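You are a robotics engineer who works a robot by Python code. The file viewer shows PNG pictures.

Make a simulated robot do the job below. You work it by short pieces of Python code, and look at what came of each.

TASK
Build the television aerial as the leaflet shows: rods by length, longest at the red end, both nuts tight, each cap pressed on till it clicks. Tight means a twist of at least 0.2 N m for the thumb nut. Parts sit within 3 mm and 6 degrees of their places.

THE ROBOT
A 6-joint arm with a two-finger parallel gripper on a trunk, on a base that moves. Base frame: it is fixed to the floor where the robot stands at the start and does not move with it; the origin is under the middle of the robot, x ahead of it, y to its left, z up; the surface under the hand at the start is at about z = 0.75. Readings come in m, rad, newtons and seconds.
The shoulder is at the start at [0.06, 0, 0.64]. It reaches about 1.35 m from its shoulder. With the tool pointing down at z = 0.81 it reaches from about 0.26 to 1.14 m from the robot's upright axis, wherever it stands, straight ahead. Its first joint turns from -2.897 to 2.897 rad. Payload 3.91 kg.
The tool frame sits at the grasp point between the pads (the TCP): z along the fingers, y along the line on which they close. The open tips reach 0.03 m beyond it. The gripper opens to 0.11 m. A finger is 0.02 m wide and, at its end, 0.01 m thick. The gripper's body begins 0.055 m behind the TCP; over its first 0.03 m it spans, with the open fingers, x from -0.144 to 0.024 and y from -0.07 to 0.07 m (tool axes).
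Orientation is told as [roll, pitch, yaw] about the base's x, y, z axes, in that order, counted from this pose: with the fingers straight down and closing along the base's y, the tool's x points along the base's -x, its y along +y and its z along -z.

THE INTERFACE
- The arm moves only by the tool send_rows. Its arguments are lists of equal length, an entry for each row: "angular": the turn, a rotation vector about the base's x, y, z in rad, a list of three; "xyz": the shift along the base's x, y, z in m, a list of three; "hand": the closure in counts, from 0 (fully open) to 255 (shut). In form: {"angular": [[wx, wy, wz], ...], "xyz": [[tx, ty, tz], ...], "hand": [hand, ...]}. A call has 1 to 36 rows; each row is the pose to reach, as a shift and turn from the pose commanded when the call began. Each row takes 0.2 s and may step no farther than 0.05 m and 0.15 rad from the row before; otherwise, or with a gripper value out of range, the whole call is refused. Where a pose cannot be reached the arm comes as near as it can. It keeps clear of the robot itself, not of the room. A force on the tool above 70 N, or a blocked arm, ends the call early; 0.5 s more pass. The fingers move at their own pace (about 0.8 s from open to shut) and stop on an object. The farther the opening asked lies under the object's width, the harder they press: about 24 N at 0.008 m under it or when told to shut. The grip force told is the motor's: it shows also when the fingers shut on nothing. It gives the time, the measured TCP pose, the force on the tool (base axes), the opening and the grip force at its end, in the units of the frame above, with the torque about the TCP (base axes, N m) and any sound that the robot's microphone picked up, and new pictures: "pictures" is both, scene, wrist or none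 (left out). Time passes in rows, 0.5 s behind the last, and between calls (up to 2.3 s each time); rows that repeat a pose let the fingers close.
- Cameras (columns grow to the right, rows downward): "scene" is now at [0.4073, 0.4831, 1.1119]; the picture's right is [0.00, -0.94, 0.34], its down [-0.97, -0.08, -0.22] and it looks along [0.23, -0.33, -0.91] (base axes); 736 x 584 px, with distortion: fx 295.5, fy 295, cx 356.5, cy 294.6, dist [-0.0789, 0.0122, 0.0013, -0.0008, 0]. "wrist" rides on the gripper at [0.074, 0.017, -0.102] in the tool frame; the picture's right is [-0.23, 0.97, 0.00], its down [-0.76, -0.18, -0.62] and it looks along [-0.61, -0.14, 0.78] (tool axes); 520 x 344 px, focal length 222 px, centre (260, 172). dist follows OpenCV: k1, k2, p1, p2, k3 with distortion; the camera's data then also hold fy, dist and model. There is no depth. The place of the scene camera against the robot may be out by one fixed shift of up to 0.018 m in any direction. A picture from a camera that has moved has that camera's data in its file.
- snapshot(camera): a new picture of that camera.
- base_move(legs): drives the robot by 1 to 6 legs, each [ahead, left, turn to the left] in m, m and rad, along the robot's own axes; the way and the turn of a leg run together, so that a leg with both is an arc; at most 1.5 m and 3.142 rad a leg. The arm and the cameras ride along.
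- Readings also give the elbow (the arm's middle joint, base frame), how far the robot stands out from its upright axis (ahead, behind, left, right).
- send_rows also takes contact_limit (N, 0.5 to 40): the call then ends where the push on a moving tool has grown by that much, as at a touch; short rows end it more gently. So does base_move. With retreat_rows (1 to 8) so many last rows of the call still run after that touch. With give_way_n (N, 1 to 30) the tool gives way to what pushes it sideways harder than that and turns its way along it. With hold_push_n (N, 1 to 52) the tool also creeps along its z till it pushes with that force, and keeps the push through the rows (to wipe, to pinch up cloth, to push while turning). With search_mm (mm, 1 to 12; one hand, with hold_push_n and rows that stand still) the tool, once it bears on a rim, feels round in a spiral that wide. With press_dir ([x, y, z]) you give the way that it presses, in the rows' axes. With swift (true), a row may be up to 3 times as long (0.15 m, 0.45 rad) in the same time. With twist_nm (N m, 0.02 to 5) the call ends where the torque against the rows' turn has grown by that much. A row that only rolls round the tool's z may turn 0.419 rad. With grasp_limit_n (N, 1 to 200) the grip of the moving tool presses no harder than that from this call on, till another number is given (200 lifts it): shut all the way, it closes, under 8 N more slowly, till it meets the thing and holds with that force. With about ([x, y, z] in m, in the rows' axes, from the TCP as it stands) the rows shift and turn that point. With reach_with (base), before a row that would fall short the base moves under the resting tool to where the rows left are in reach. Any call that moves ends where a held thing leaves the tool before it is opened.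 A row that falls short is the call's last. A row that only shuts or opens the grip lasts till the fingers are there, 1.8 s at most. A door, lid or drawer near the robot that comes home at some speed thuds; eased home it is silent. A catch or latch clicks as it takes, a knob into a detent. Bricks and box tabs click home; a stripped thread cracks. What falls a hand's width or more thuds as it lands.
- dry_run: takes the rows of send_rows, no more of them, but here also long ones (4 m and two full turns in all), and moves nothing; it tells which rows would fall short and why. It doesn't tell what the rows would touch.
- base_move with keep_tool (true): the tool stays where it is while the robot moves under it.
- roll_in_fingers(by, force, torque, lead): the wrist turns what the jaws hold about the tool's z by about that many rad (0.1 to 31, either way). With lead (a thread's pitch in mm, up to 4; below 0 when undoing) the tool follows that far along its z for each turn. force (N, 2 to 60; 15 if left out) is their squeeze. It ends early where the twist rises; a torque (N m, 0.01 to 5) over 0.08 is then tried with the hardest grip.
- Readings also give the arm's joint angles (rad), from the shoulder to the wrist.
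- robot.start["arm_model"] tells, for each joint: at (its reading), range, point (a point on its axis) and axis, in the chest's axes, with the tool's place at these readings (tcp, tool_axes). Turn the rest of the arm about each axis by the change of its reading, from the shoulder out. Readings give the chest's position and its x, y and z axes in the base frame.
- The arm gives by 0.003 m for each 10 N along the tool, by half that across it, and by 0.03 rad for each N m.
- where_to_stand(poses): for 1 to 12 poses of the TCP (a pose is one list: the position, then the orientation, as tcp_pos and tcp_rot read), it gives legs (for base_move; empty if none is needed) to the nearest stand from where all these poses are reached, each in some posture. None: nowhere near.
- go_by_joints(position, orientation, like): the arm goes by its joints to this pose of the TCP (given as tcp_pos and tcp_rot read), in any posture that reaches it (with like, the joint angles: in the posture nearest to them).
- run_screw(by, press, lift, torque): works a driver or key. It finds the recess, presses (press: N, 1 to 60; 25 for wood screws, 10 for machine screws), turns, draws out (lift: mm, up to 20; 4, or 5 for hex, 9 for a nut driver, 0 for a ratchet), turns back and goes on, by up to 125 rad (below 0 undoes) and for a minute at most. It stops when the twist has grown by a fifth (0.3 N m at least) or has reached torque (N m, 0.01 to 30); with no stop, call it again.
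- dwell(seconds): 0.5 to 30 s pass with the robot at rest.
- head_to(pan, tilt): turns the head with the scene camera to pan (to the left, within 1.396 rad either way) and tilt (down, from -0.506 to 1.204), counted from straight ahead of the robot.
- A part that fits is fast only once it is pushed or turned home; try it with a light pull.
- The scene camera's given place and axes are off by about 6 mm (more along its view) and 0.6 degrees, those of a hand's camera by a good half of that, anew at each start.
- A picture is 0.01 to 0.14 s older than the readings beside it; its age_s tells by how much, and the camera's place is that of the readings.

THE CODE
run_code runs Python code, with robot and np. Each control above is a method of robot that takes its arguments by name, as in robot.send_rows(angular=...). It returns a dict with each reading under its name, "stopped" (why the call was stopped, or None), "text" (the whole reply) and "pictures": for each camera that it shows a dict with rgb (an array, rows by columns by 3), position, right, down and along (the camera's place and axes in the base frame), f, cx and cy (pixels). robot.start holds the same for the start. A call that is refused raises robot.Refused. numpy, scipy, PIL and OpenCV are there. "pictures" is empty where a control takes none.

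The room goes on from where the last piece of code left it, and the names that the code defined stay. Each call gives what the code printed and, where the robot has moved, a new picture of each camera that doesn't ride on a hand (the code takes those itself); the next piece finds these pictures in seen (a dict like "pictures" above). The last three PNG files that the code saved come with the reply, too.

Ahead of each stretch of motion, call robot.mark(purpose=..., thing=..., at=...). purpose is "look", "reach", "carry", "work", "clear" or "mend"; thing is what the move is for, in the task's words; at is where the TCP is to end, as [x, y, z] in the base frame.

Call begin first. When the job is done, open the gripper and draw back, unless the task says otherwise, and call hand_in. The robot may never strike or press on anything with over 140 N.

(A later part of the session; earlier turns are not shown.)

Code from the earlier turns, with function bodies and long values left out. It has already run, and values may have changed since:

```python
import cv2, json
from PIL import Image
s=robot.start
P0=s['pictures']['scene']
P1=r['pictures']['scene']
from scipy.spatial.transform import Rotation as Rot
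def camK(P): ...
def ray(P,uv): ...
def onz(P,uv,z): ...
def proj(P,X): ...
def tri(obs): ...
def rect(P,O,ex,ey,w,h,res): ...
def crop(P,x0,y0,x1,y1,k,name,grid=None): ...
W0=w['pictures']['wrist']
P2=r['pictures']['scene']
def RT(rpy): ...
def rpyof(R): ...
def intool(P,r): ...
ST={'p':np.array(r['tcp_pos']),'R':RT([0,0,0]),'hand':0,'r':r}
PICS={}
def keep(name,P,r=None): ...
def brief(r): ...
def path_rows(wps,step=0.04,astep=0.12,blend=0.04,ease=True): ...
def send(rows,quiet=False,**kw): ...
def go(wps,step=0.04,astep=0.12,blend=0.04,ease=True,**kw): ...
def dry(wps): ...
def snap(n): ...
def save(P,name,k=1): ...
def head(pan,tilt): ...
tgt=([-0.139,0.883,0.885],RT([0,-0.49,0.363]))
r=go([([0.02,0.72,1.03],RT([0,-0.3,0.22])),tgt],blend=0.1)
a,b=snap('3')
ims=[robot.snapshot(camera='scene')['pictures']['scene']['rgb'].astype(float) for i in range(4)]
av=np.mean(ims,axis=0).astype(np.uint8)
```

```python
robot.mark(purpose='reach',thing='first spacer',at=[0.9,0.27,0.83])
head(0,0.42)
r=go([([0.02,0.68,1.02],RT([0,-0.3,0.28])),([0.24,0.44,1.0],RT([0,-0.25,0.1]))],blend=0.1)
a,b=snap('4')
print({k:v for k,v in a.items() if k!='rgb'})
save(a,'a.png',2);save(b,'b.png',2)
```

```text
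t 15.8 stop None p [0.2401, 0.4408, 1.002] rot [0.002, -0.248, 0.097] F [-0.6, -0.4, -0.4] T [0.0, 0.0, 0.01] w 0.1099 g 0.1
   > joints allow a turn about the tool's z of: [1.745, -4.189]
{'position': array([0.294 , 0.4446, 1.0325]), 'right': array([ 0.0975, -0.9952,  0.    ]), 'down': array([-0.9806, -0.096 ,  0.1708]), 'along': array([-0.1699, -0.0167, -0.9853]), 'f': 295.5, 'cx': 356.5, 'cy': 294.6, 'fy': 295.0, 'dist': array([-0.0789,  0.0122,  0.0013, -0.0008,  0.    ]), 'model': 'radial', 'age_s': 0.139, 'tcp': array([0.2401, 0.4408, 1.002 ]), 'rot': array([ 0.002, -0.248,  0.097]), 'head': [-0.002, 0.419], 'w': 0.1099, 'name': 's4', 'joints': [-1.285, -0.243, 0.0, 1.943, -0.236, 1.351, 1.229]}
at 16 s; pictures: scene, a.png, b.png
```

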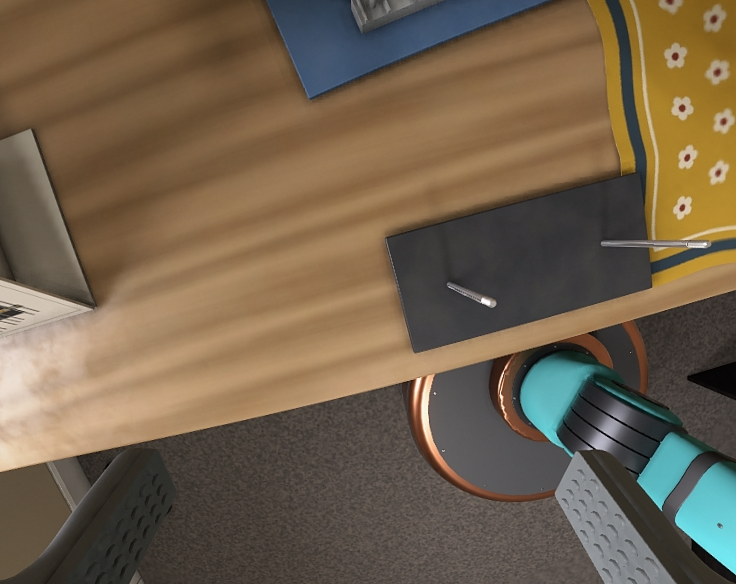

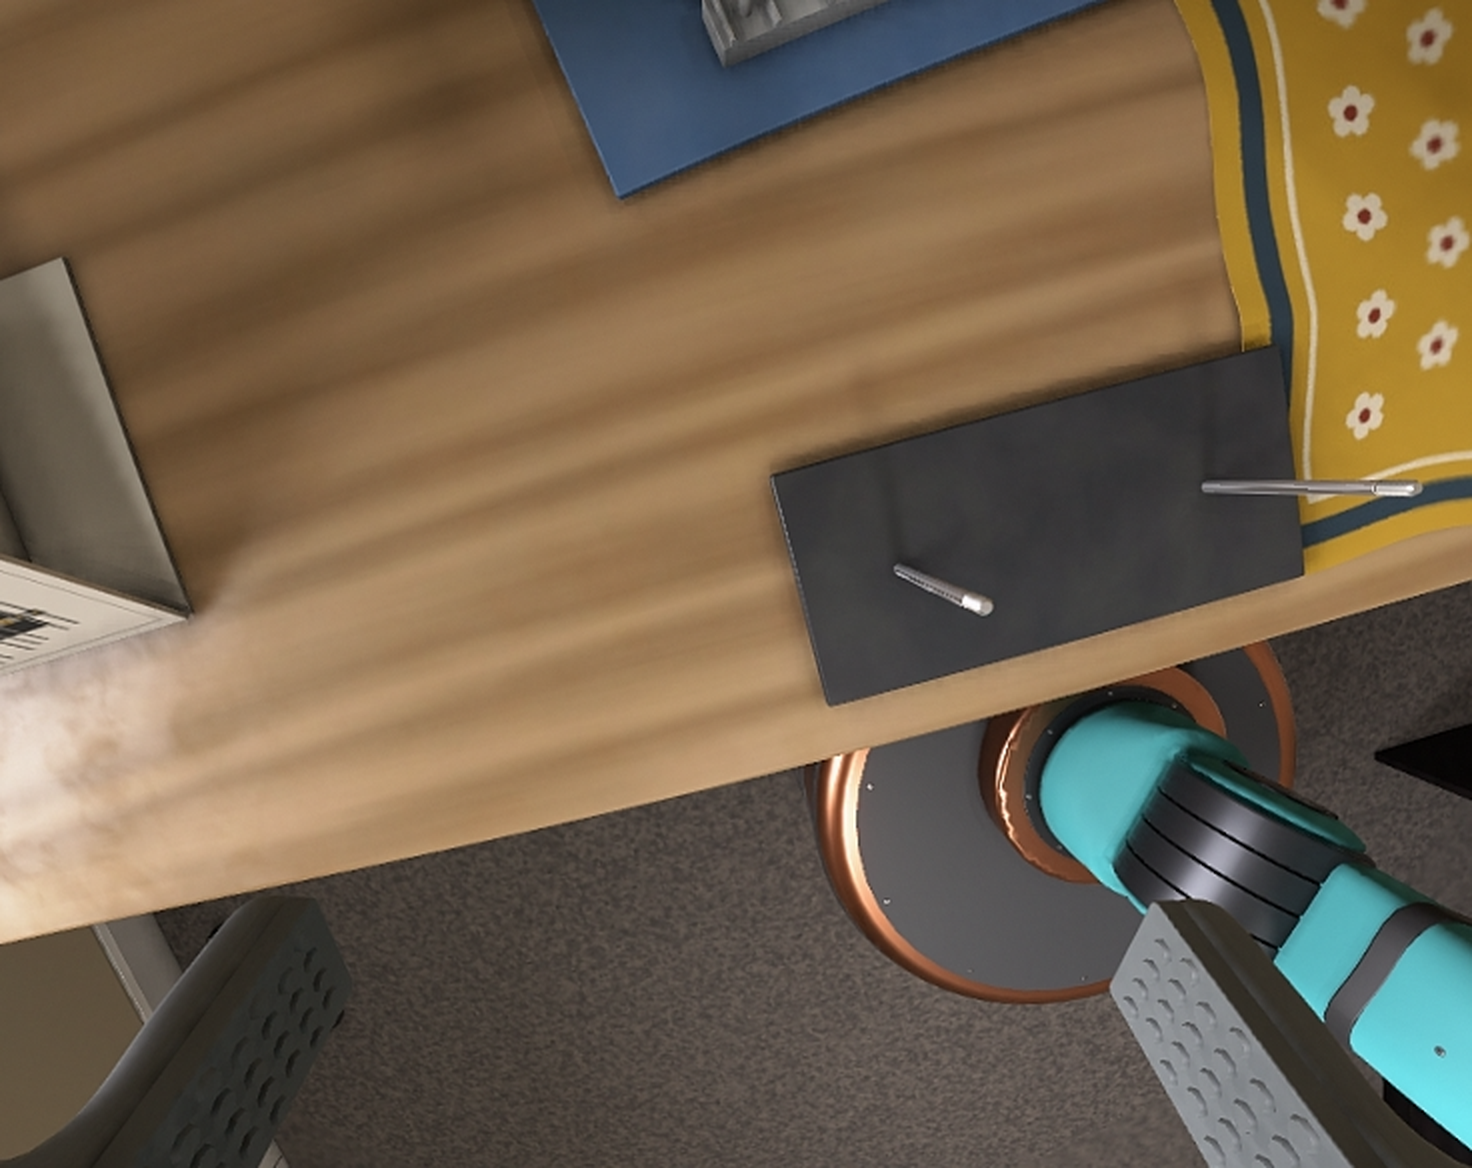

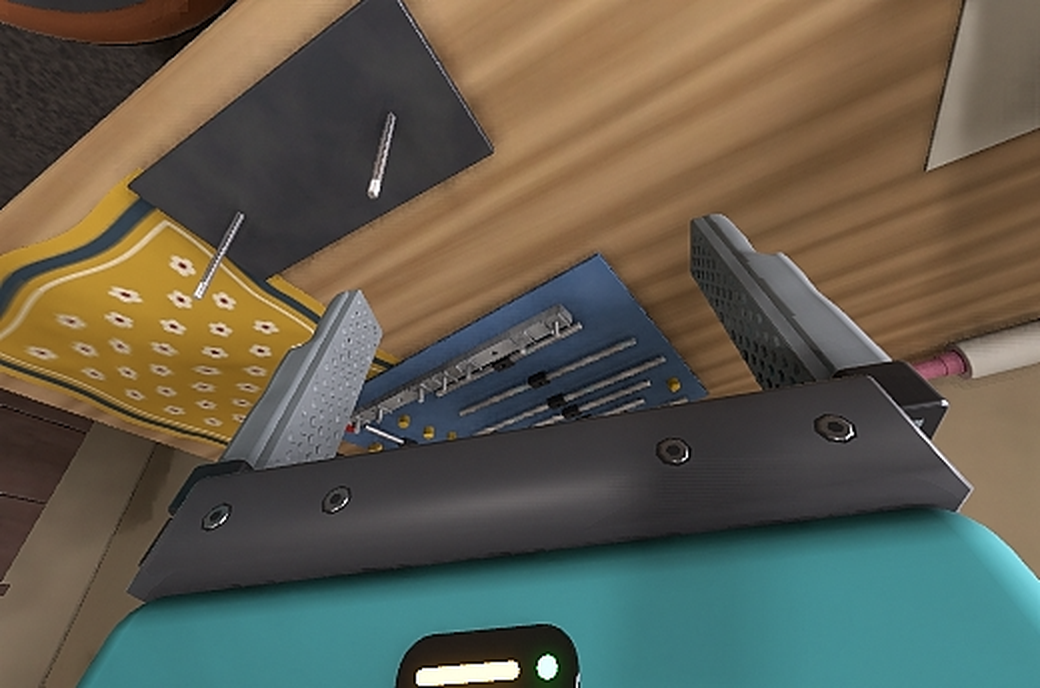

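```python
print(onz(P0,[(0,42),(200,47),(370,55),(445,60)],0.75))
print('spacers',onz(P0,[(383,89),(409,85)],0.752))
r=go([([0.43,0.27,0.97],RT([0,-0.12,-0.2]))])
a,b=snap('5')
save(a,'a.png',2);save(b,'b.png',2)
r=go([([0.65,0.32,0.96],RT([0,-0.1,-0.6]))])
a,b=snap('6')
save(a,'c.png',2)
```

```text
[[0.77700045 0.80720139 0.75      ]
 [0.85359919 0.59494658 0.75      ]
 [0.95498363 0.32569952 0.75      ]
 [1.02630209 0.1538194  0.75      ]]
spacers [[0.87736914 0.30314167 0.752     ]
 [0.91015897 0.24901087 0.752     ]]
t 17.9 stop None p [0.4281, 0.2699, 0.9732] rot [-0.001, -0.116, -0.197] F [-0.2, 0.8, 0.6] T [0.0, 0.01, 0.0] w 0.1099 g 0.2
   > joints allow a turn about the tool's z of: [2.094, -3.84]
t 19.8 stop None p [0.6484, 0.3191, 0.9626] rot [-0.001, -0.096, -0.595] F [-0.1, 0.4, 0.0] T [0.05, 0.01, 0.01] w 0.1099 g 0.1
   > joints allow a turn about the tool's z of: [1.745, -4.014]
at 20 s; pictures: scene, a.png, b.png, c.png
```

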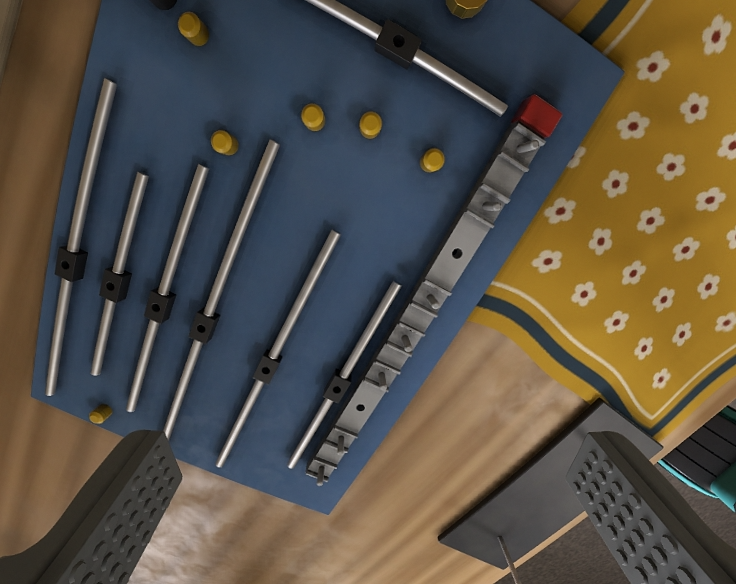

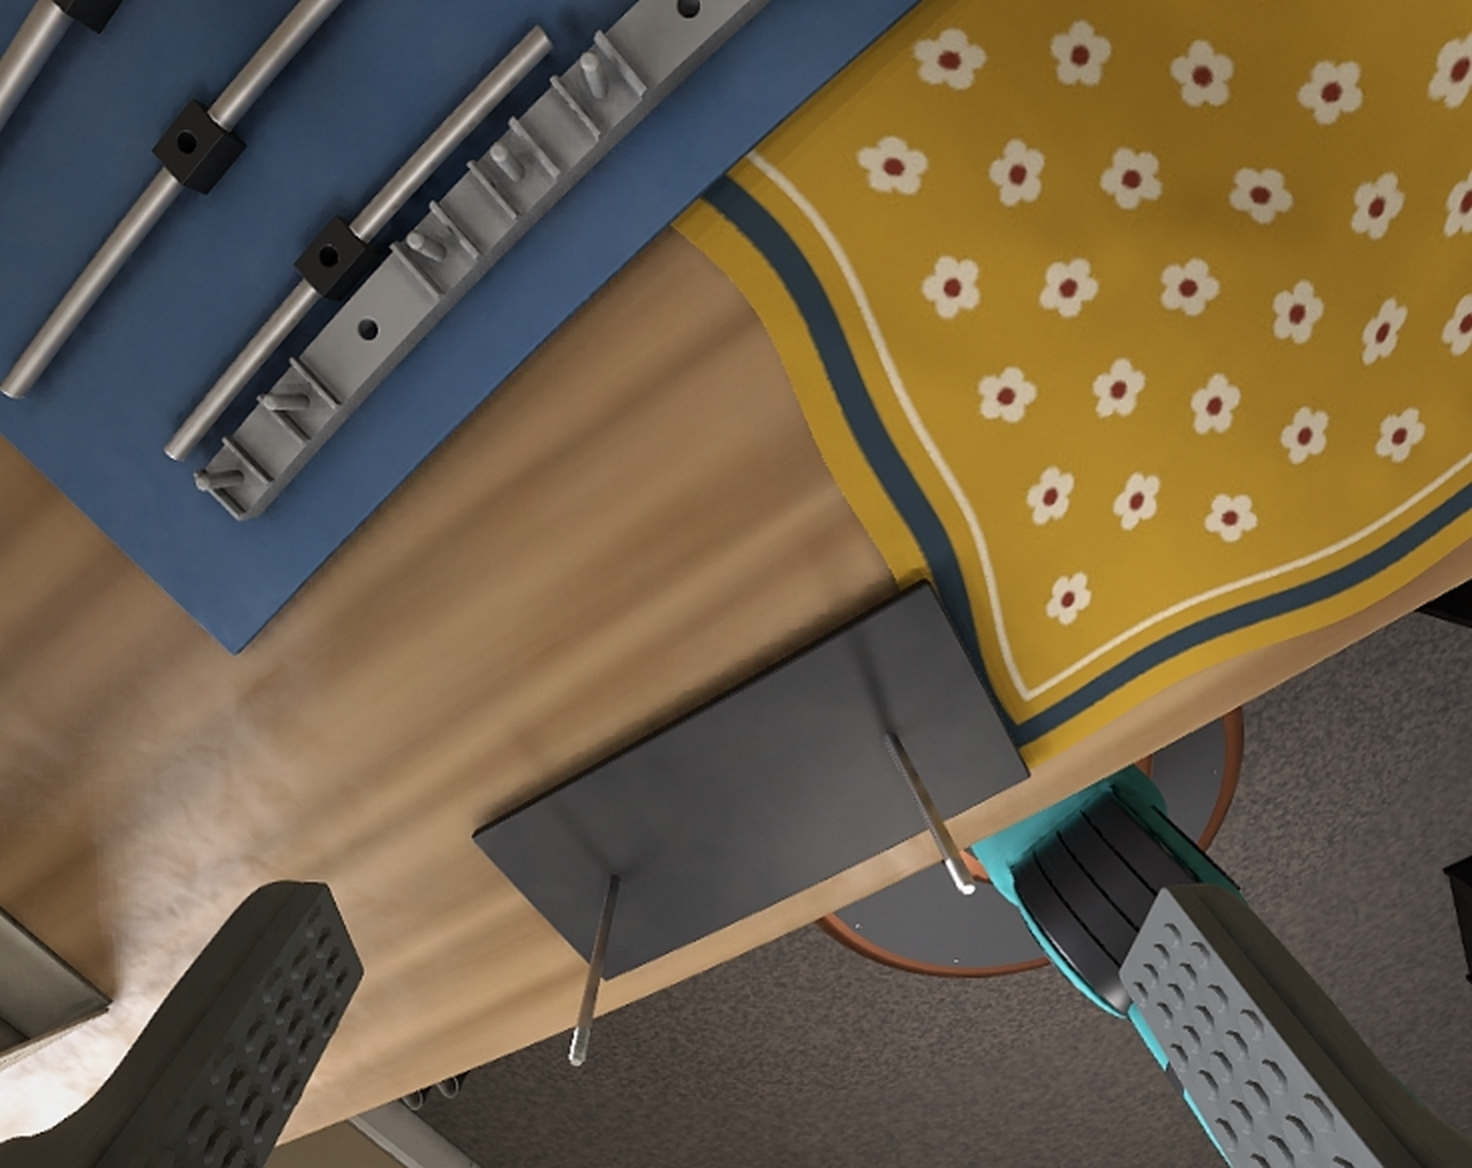

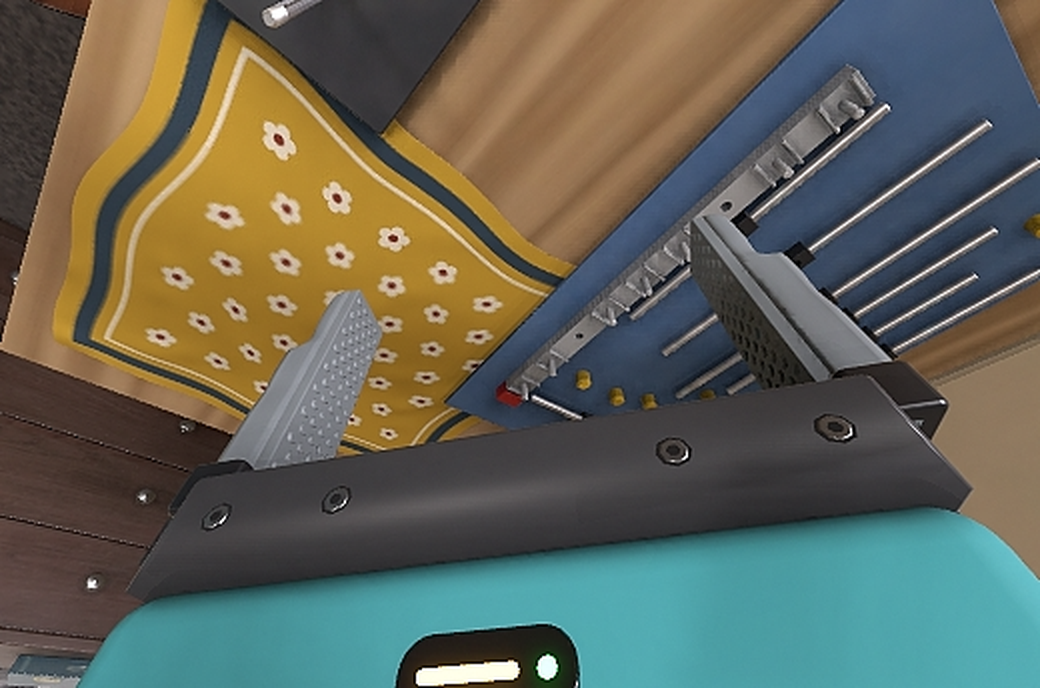

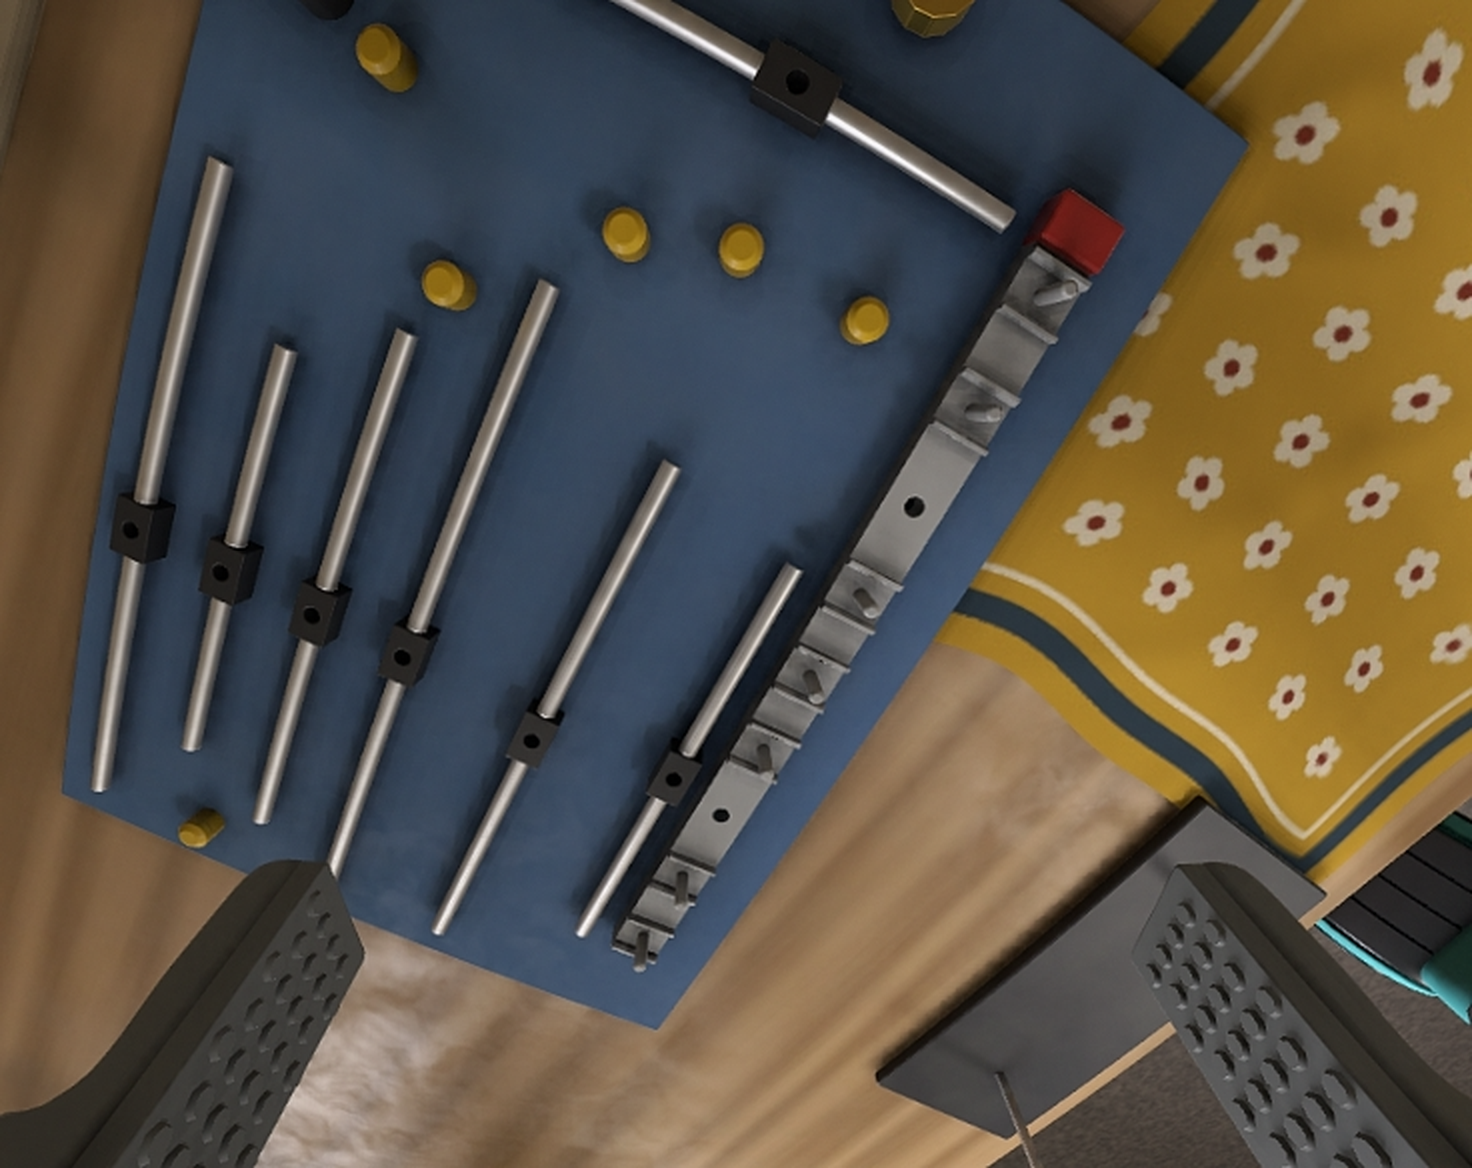

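```python
np.set_printoptions(precision=4,suppress=True,linewidth=160)
for n in ['s3','s4','s5','s6','w0','w3','w4','w5','w6']:
    P=PICS[n]; t,R=intool(P,{'tcp_pos':P['tcp'],'tcp_rot':P['rot']})
    print(n,P['head'],t,R[2],R[0],P['age_s'])
a2=robot.snapshot(camera='scene')['pictures']['scene']
print(a2['position'],PICS['s6']['position'],a2['along'],PICS['s6']['along'],np.abs(a2['rgb'].astype(float)-PICS['s6']['rgb']).mean())
print(np.abs(seen['scene']['rgb'].astype(float)-PICS['s6']['rgb']).mean())
save(PICS['w6'],'b.png',2)
```

```text
s3 [-0.002, -0.497] [-0.1612  0.0003 -0.0422] [-0.4777 -0.0021  0.8785] [-0.     -1.     -0.0024] 0.114
s4 [-0.002, 0.419] [-0.0598 -0.0014 -0.0163] [ 0.4074 -0.002   0.9132] [-0.0006 -1.     -0.0019] 0.139
s5 [-0.002, 0.419] [-0.0619 -0.0006 -0.0153] [ 0.4072 -0.0003  0.9134] [ 0.0009 -1.     -0.0007] 0.136
s6 [-0.002, 0.419] [-0.0611 -0.0001 -0.016 ] [ 0.407  -0.0022  0.9134] [ 0.0003 -1.     -0.0025] 0.134
w0 [-0.347, -0.239] [ 0.0746  0.0186 -0.1026] [-0.6068 -0.1435  0.7818] [-0.2279  0.9737  0.0019] 0.131
w3 [-0.002, -0.497] [ 0.0746  0.0168 -0.1033] [-0.6069 -0.1416  0.782 ] [-0.2271  0.9739  0.0001] 0.128
w4 [-0.002, 0.419] [ 0.0752  0.0155 -0.1013] [-0.6081 -0.1409  0.7812] [-0.2274  0.9738 -0.0014] 0.12
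w5 [-0.002, 0.419] [ 0.0733  0.0164 -0.1008] [-0.607  -0.1406  0.7822] [-0.2282  0.9736 -0.0021] 0.117
w6 [-0.002, 0.419] [ 0.0738  0.018  -0.1014] [-0.6072 -0.143   0.7815] [-0.227   0.9739  0.0019] 0.114
[0.6975 0.2858 0.9844] [0.6975 0.2858 0.9844] [-0.2647  0.1754 -0.9482] [-0.2647  0.1754 -0.9482] 0.8000708817252332
0.8001639430712726
at 20 s; pictures: b.png
```

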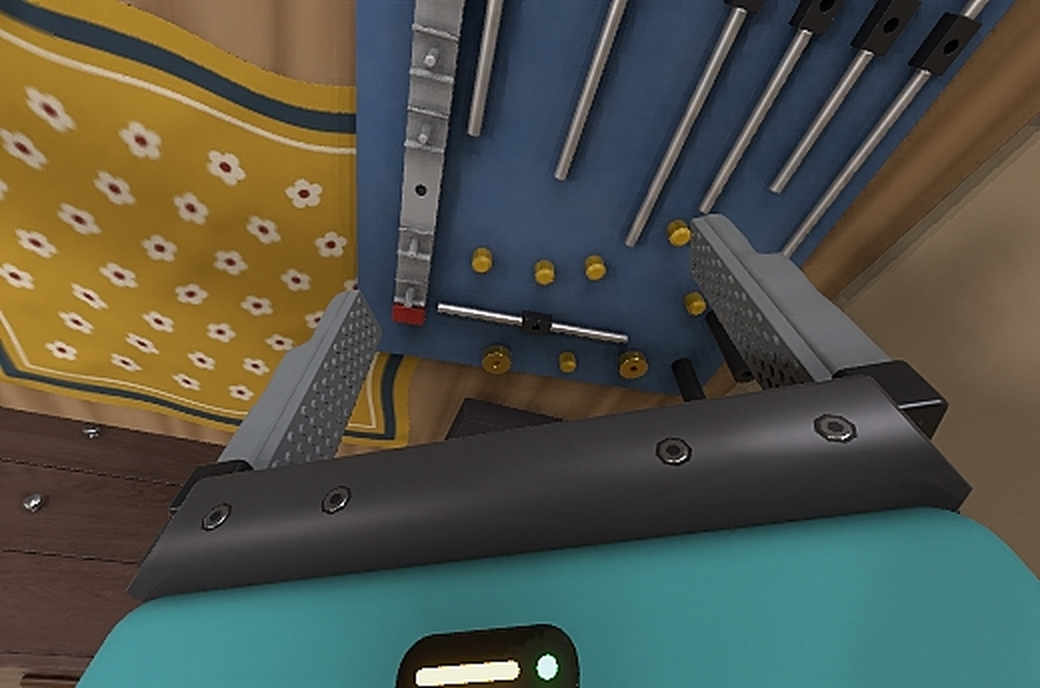

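```python
from scipy import ndimage as ndi
from scipy.optimize import least_squares
def flowers(P):
    im=P['rgb'].astype(float); R_,G,B=im[...,0],im[...,1],im[...,2]
    sc=ndi.gaussian_filter(G,0.7)
    red=(R_-G)/(R_+1)
    out=[]
    dog=ndi.gaussian_filter(G,3.0)-ndi.gaussian_filter(G,1.2)
    mx=(dog==ndi.maximum_filter(dog,9))&(dog>8)&(ndi.gaussian_filter(red,1)>0.22)
    for y,x in zip(*np.nonzero(mx)):
        if x<8 or y<8 or x>=G.shape[1]-8 or y>=G.shape[0]-8: continue
        pat=G[y-7:y+8,x-7:x+8]; 
        if np.median(B[y-5:y+6,x-5:x+6])<45 or np.median(R_[y-7:y+8,x-7:x+8])<110: continue
        lo=sc[y,x]; hi=np.percentile(pat,85); th=(lo+hi)/2
        if hi-lo<35: continue
        lab,n=ndi.label(pat<th)
        if lab[7,7]==0: continue
        m=lab==lab[7,7]
        if m[0].any() or m[-1].any() or m[:,0].any() or m[:,-1].any(): continue
        m2=ndi.binary_dilation(m); wgt=np.clip((hi*0.85+lo*0.15)-pat,0,None)*m2
        cy,cx=ndi.center_of_mass(wgt); out.append((x-7+cx,y-7+cy))
    return np.array(out).reshape(-1,2)
FL={n:flowers(PICS[n]) for n in ['s0','s4','s5','s6','w0','w4','w5','w6']}
import matplotlib; matplotlib.use('Agg'); import matplotlib.pyplot as plt
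plt.figure(figsize=(10,10))
for n,f in FL.items():
    X=onz(PICS[n],f,0.75); print(n,len(f)); plt.plot(X[:,0],X[:,1],'o' if n[0]=='s' else 'x',label=n)
plt.legend();plt.axis('equal');plt.xlim(0.25,0.75);plt.ylim(-0.2,0.3);plt.savefig('a.png')
```

```text
Traceback (most recent call last):
  File "code12", line 25, in <module>
    import matplotlib; matplotlib.use('Agg'); import matplotlib.pyplot as plt
    ^^^^^^^^^^^^^^^^^
ModuleNotFoundError: No module named 'matplotlib'
at 20 s; pictures: none, as the robot has not moved
```

```python
I=np.full((1000,1000,3),255,np.uint8)
cols={'s0':(255,0,0),'s4':(0,160,0),'s5':(0,0,255),'s6':(200,0,200),'w0':(255,0,0),'w4':(0,160,0),'w5':(0,0,255),'w6':(200,0,200)}
for n,f in FL.items():
    print(n,len(f))
    if not len(f): continue
    X=onz(PICS[n],f,0.75)
    for x in X:
        q=(int((0.3-x[1])*2000),int((0.75-x[0])*2000))
        if n[0]=='s': cv2.circle(I,q,5,cols[n],2)
        else: cv2.drawMarker(I,q,cols[n],cv2.MARKER_TILTED_CROSS,10,2)
save(I,'a.png')
```

```text
s0 37
s4 8
s5 17
s6 17
w0 6
w4 9
w5 25
w6 30
at 20 s; pictures: a.png
```

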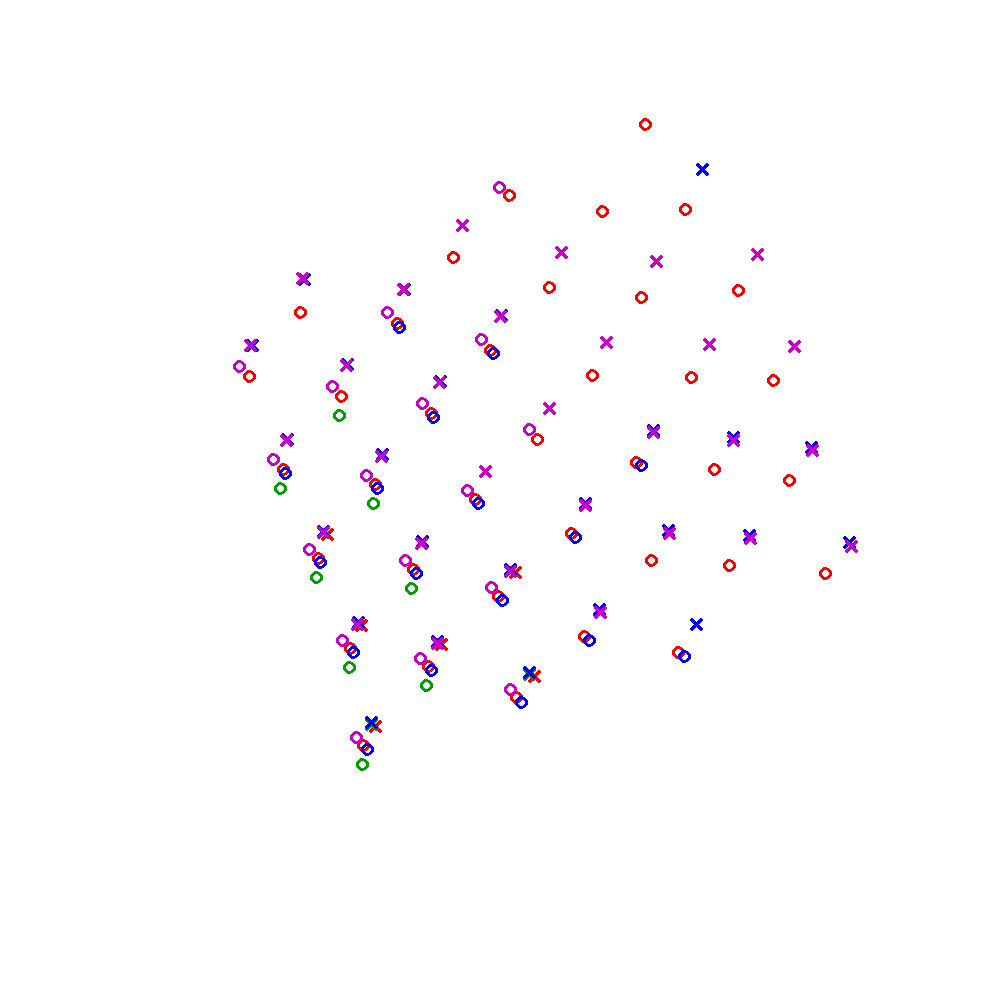

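```python
def tile(items,k,name,cols=3,grid=5,gamma=1.0,marks=None):
    T=[]
    for it in items:
        n,cx,cy,h=it[:4]
        P=PICS[n] if isinstance(n,str) else n
        im=np.pad(P['rgb'],((200,200),(200,200),(0,0)))
        x0=int(round(cx))-h;y0=int(round(cy))-h
        sub=im[y0+200:y0+200+2*h,x0+200:x0+200+2*h]
        sub=(255*(sub/255.)**gamma).astype(np.uint8)
        kk=k/(2*h)
        I=np.array(Image.fromarray(sub).resize((k,k),Image.BICUBIC))
        g=grid if h<=20 else (10 if h<=50 else 20)
        for x in range((x0//g+1)*g,x0+2*h,g):
            X=int((x-x0+0.5)*kk); cv2.line(I,(X,0),(X,6),(255,255,0),1); cv2.putText(I,str(x),(X-12,18),0,0.38,(255,255,0),1)
        for y in range((y0//g+1)*g,y0+2*h,g):
            Y=int((y-y0+0.5)*kk); cv2.line(I,(0,Y),(6,Y),(255,255,0),1); cv2.putText(I,str(y),(8,Y+4),0,0.38,(255,255,0),1)
        if len(it)>4:
            for mi,mk in enumerate(it[4]):
                mk=np.array(mk,float).reshape(-1,2); q=((mk-[x0,y0]+0.5)*kk-0.5)
                col=[(0,255,0),(255,0,255),(0,255,255),(255,80,0)][mi%4]
                if len(mk)>8:
                    for u in q: cv2.circle(I,(int(round(u[0])),int(round(u[1]))),1,col,-1)
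                else:
                    for u in q: cv2.drawMarker(I,(int(round(u[0])),int(round(u[1]))),col,cv2.MARKER_CROSS,9,1)
        cv2.putText(I,P.get('name',''),(k-70,k-8),0,0.5,(0,255,255),1)
        T.append(I)
    while len(T)%cols: T.append(np.zeros_like(T[0]))
    Image.fromarray(np.vstack([np.hstack(T[i:i+cols]) for i in range(0,len(T),cols)])).save(name)
FC={'s4':[(157.5,450),(176.5,495),(577,452),(555,497)],'s5':[(162,442),(181,486),(581,443.5),(559.5,486)],'s6':[(163,431),(182.5,476),(588,433),(566,476)],'w5':[(345.5,109.5),(345.5,136.5),(179.5,145),(191,167)]}
it=[]
for n,c in FC.items():
    c=np.array(c)
    it.append((n,*c[:2].mean(0),32,[c]));it.append((n,*c[2:].mean(0),32,[c]))
tile(it[:4],640,'a.png',2,gamma=0.7);tile(it[4:],640,'b.png',2,gamma=0.7)
```

```text
at 20 s; pictures: a.png, b.png
```

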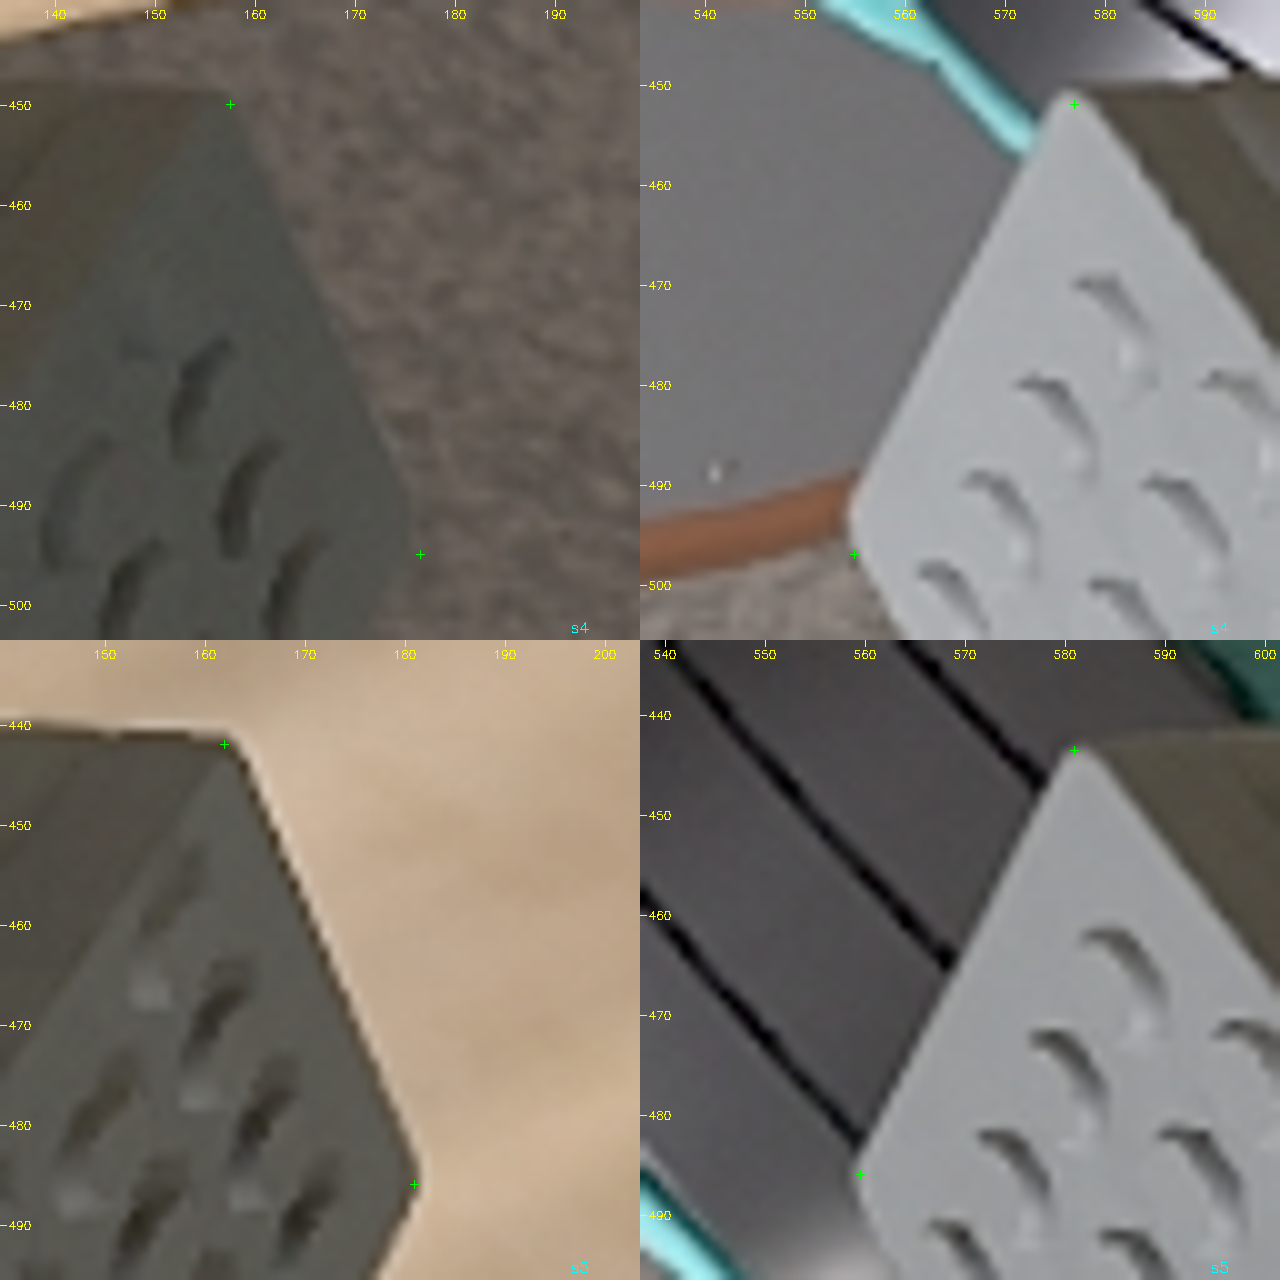

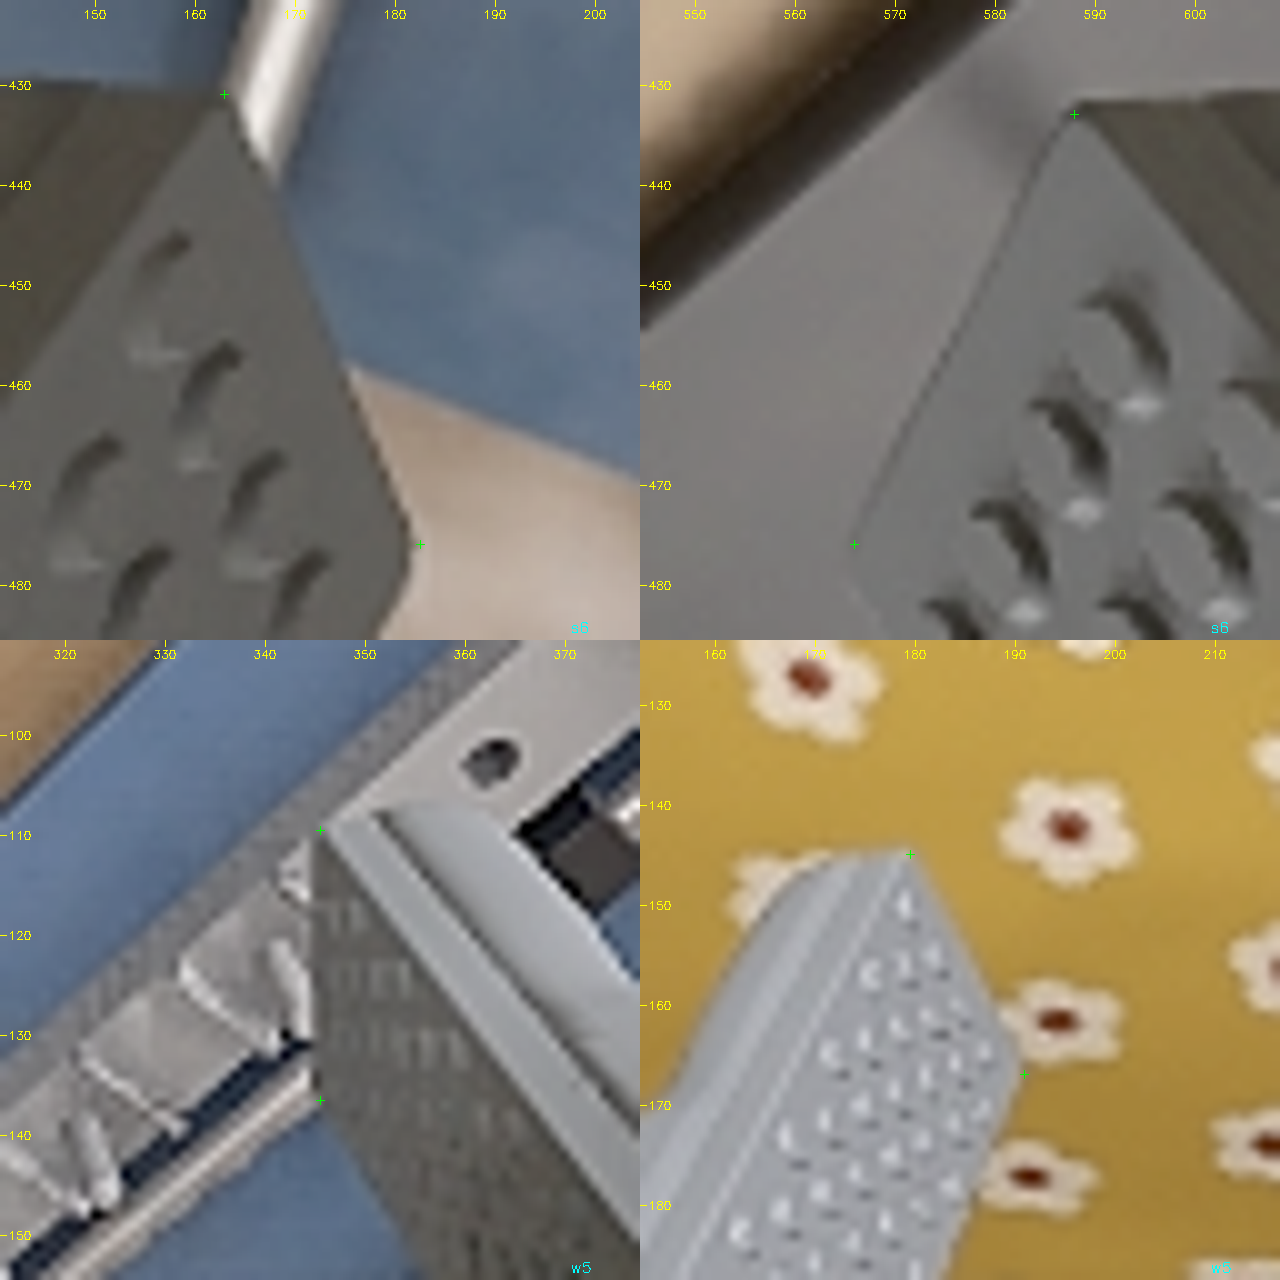

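```python
def update_wt():
    global WT,WR
    ts=[];Rs=[]
    for n,P in PICS.items():
        if n[0]=='w':
            t,R=intool(P,{'tcp_pos':P['tcp'],'tcp_rot':P['rot']}); ts.append(t);Rs.append(R)
    print('wrist in tool',np.mean(ts,0),np.std(ts,0),len(ts))
    WT=np.mean(ts,0); WR=Rot.from_matrix(np.array(Rs)).mean().as_matrix()
update_wt()
def tool(n):
    P=PICS['w'+n[1:]] if isinstance(n,str) else n
    K,d,R,c=camK(P); T=R.T@WR
    return c-T@WT,T
CAL=np.zeros(17)
def cal(P,x=None):
    x=CAL if x is None else x
    if isinstance(P,str): P=PICS[P]
    K,d,R,c=camK(P); Q=dict(P)
    if 'dist' in P: c=c+x[0:3]+R.T@x[3:6]; R=Rot.from_rotvec(x[6:9]).as_matrix()@R; k=1+x[15]; Q['fy']=P['fy']*k
    else: c=c+R.T@x[9:12]; R=Rot.from_rotvec(x[12:15]).as_matrix()@R; k=1+x[16]
    Q['f']=P['f']*k;Q['position']=c;Q['right'],Q['down'],Q['along']=R
    return Q
OBS={}  # landmark -> {pic:uv}
ref=onz(PICS['s0'],FL['s0'],0.75)+[0.014,-0.005,0]
for n,f in FL.items():
    X=onz(PICS[n],f,0.75)+([0.014,-0.005,0] if n[0]=='s' else 0)
    for uv,x in zip(f,X):
        d=np.linalg.norm(ref-x,axis=1); i=d.argmin()
        if d[i]<0.014 and 0.3<x[0]<0.72 and -0.15<x[1]<0.2: OBS.setdefault('f%d'%i,{})[n]=uv
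FC={'s4':[(158,447.5),(177,493),(576.8,448.5),(553.7,493.3)],'s5':[(162.8,440.3),(182.3,485.3),(581.3,440.8),(558.3,485.8)],'s6':[(163,429.7),(182.7,476.5),(587.7,430.8),(564.5,477)],
    'w5':[(344.7,135.5),(345,108.7),(191.2,166),(179.2,144)]}
def fcorners(n,a=0.01,zt=0.03,dw=0,x0=0,y0=0):
    p,T=tool(n); w=PICS[n]['w']/2+dw
    return p+np.array([[x0-a,y0+w,zt],[x0+a,y0+w,zt],[x0-a,y0-w,zt],[x0+a,y0-w,zt]])@T.T
def BA(verbose=True,fsig=0.002):
    global CAL,LM,FP
    names=[k for k,v in OBS.items() if len(v)>=2]
    X0=np.array([tri([(cal(n),np.array(uv)) for n,uv in OBS[k].items()])[0] for k in names])
    bypic={}
    for i,k in enumerate(names):
        for n,uv in OBS[k].items(): bypic.setdefault(n,[]).append((i,uv))
    bypic={n:(np.array([a for a,b in v]),np.array([b for a,b in v],float)) for n,v in bypic.items()}
    sig=np.r_[[0.012]*3,[0.006]*3,[0.012]*3,[0.004]*3,[0.007]*3,fsig,fsig]
    def res(z,parts=False):
        x=z[:17]; fp=z[17:22]; X=z[22:].reshape(-1,3); o={}
        for n,(ii,uv) in bypic.items(): o[n]=(proj(cal(n,x),X[ii])-uv).ravel()/0.3
        for n,uv in FC.items(): o['F'+n]=(proj(cal(n,x),fcorners(n,*fp))-uv).ravel()/0.7
        o['prior']=x/sig; o['fp']=(fp-[0.01,0.03,0,0,0])/[0.002,0.001,0.0005,0.0005,0.0005]
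        return o if parts else np.concatenate(list(o.values()))
    z0=np.r_[CAL,0.01,0.03,0,0,0,X0.ravel()]
    sol=least_squares(res,z0,loss='soft_l1',x_scale=0.001,f_scale=1.5)
    CAL=sol.x[:17]; FP=sol.x[17:22]; LM=dict(zip(names,sol.x[22:].reshape(-1,3)))
    if verbose:
        C=np.linalg.inv(sol.jac.T@sol.jac); sd=np.sqrt(np.diag(C))
        print('cal',CAL*1000);print('sd ',sd[:17]*1000);print('fp',FP*1000,sd[17:22]*1000)
        print({n:round(float(np.sqrt(np.mean(v**2))*(0.7 if n[0]=='F' else 0.3)),2) for n,v in res(sol.x,True).items() if n not in('prior','fp')})
BA()
print(np.array([v for k,v in LM.items()])[:,2])
```

```text
wrist in tool [ 0.0743  0.0171 -0.1019] [0.0007 0.0011 0.0009] 5
cal [  6.0719   6.622    0.3126   1.2955  -3.7673 -13.2454  -6.7928  -2.372   10.1767  -0.8019   1.2969  -5.6603   3.7958  -7.7651   1.8137  -0.2357  -1.0689]
sd  [0.2193 0.362  1.3377 0.4514 0.4371 0.5452 0.8038 0.8181 0.5973 0.4751 0.9951 1.0493 1.3798 1.1452 0.7796 1.5539 1.9086]
fp [ 9.6364 25.3919  0.6471  0.4421  0.621 ] [0.0968 1.2462 0.2257 0.436  0.424 ]
{'s0': 0.07, 's6': 0.11, 'w5': 0.11, 'w6': 0.1, 's5': 0.1, 's4': 0.15, 'w0': 0.18, 'w4': 0.24, 'Fs4': 0.65, 'Fs5': 0.66, 'Fs6': 0.45, 'Fw5': 0.62}
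[0.7572 0.7551 0.7599 0.7546 0.7564 0.7551 0.7561 0.7567 0.7547 0.7553 0.755  0.7558 0.7565 0.7552 0.7567 0.7554 0.7547 0.7553 0.7551 0.7563 0.7553 0.7563
 0.755  0.7547 0.7546 0.7559 0.7555 0.756  0.7549 0.7549 0.7545 0.7555 0.7544 0.7548 0.7542]
at 20 s; pictures: none, as the robot has not moved
```

```python
ZT=0.7545
print('wall',onz(cal('s0'),[(0,42),(200,47),(370,55),(445,60)],ZT))
tile([('s0',405,70,40),('w6',355,180,40),('s0',440,130,40),('w6',285,175,50)],600,'a.png',2,gamma=0.6)
def topview(n,z,x0,x1,y0,y1,res=0.0005,gamma=0.8):
    I=rect(cal(n),[x1,y1,z],[0,-1,0],[-1,0,0],y1-y0,x1-x0,res)
    I=(255*(I/255.)**gamma).astype(np.uint8)
    for x in np.arange(np.ceil(x0/0.05)*0.05,x1,0.05):
        Y=int((x1-x)/res); cv2.line(I,(0,Y),(8,Y),(255,255,0),1); cv2.putText(I,'%.2f'%x,(10,Y+4),0,0.4,(255,255,0),1)
    for y in np.arange(np.ceil(y0/0.05)*0.05,y1,0.05):
        X=int((y1-y)/res); cv2.line(I,(X,0),(X,8),(255,255,0),1); cv2.putText(I,'%.2f'%y,(X-14,20),0,0.4,(255,255,0),1)
    return I
save(topview('s0',0.76,0.15,1.05,-0.05,0.75,0.0008),'b.png')
```

```text
wall [[0.7902 0.8277 0.7545]
 [0.8727 0.6116 0.7545]
 [0.9825 0.3352 0.7545]
 [1.0601 0.1575 0.7545]]
at 20 s; pictures: a.png, b.png
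```

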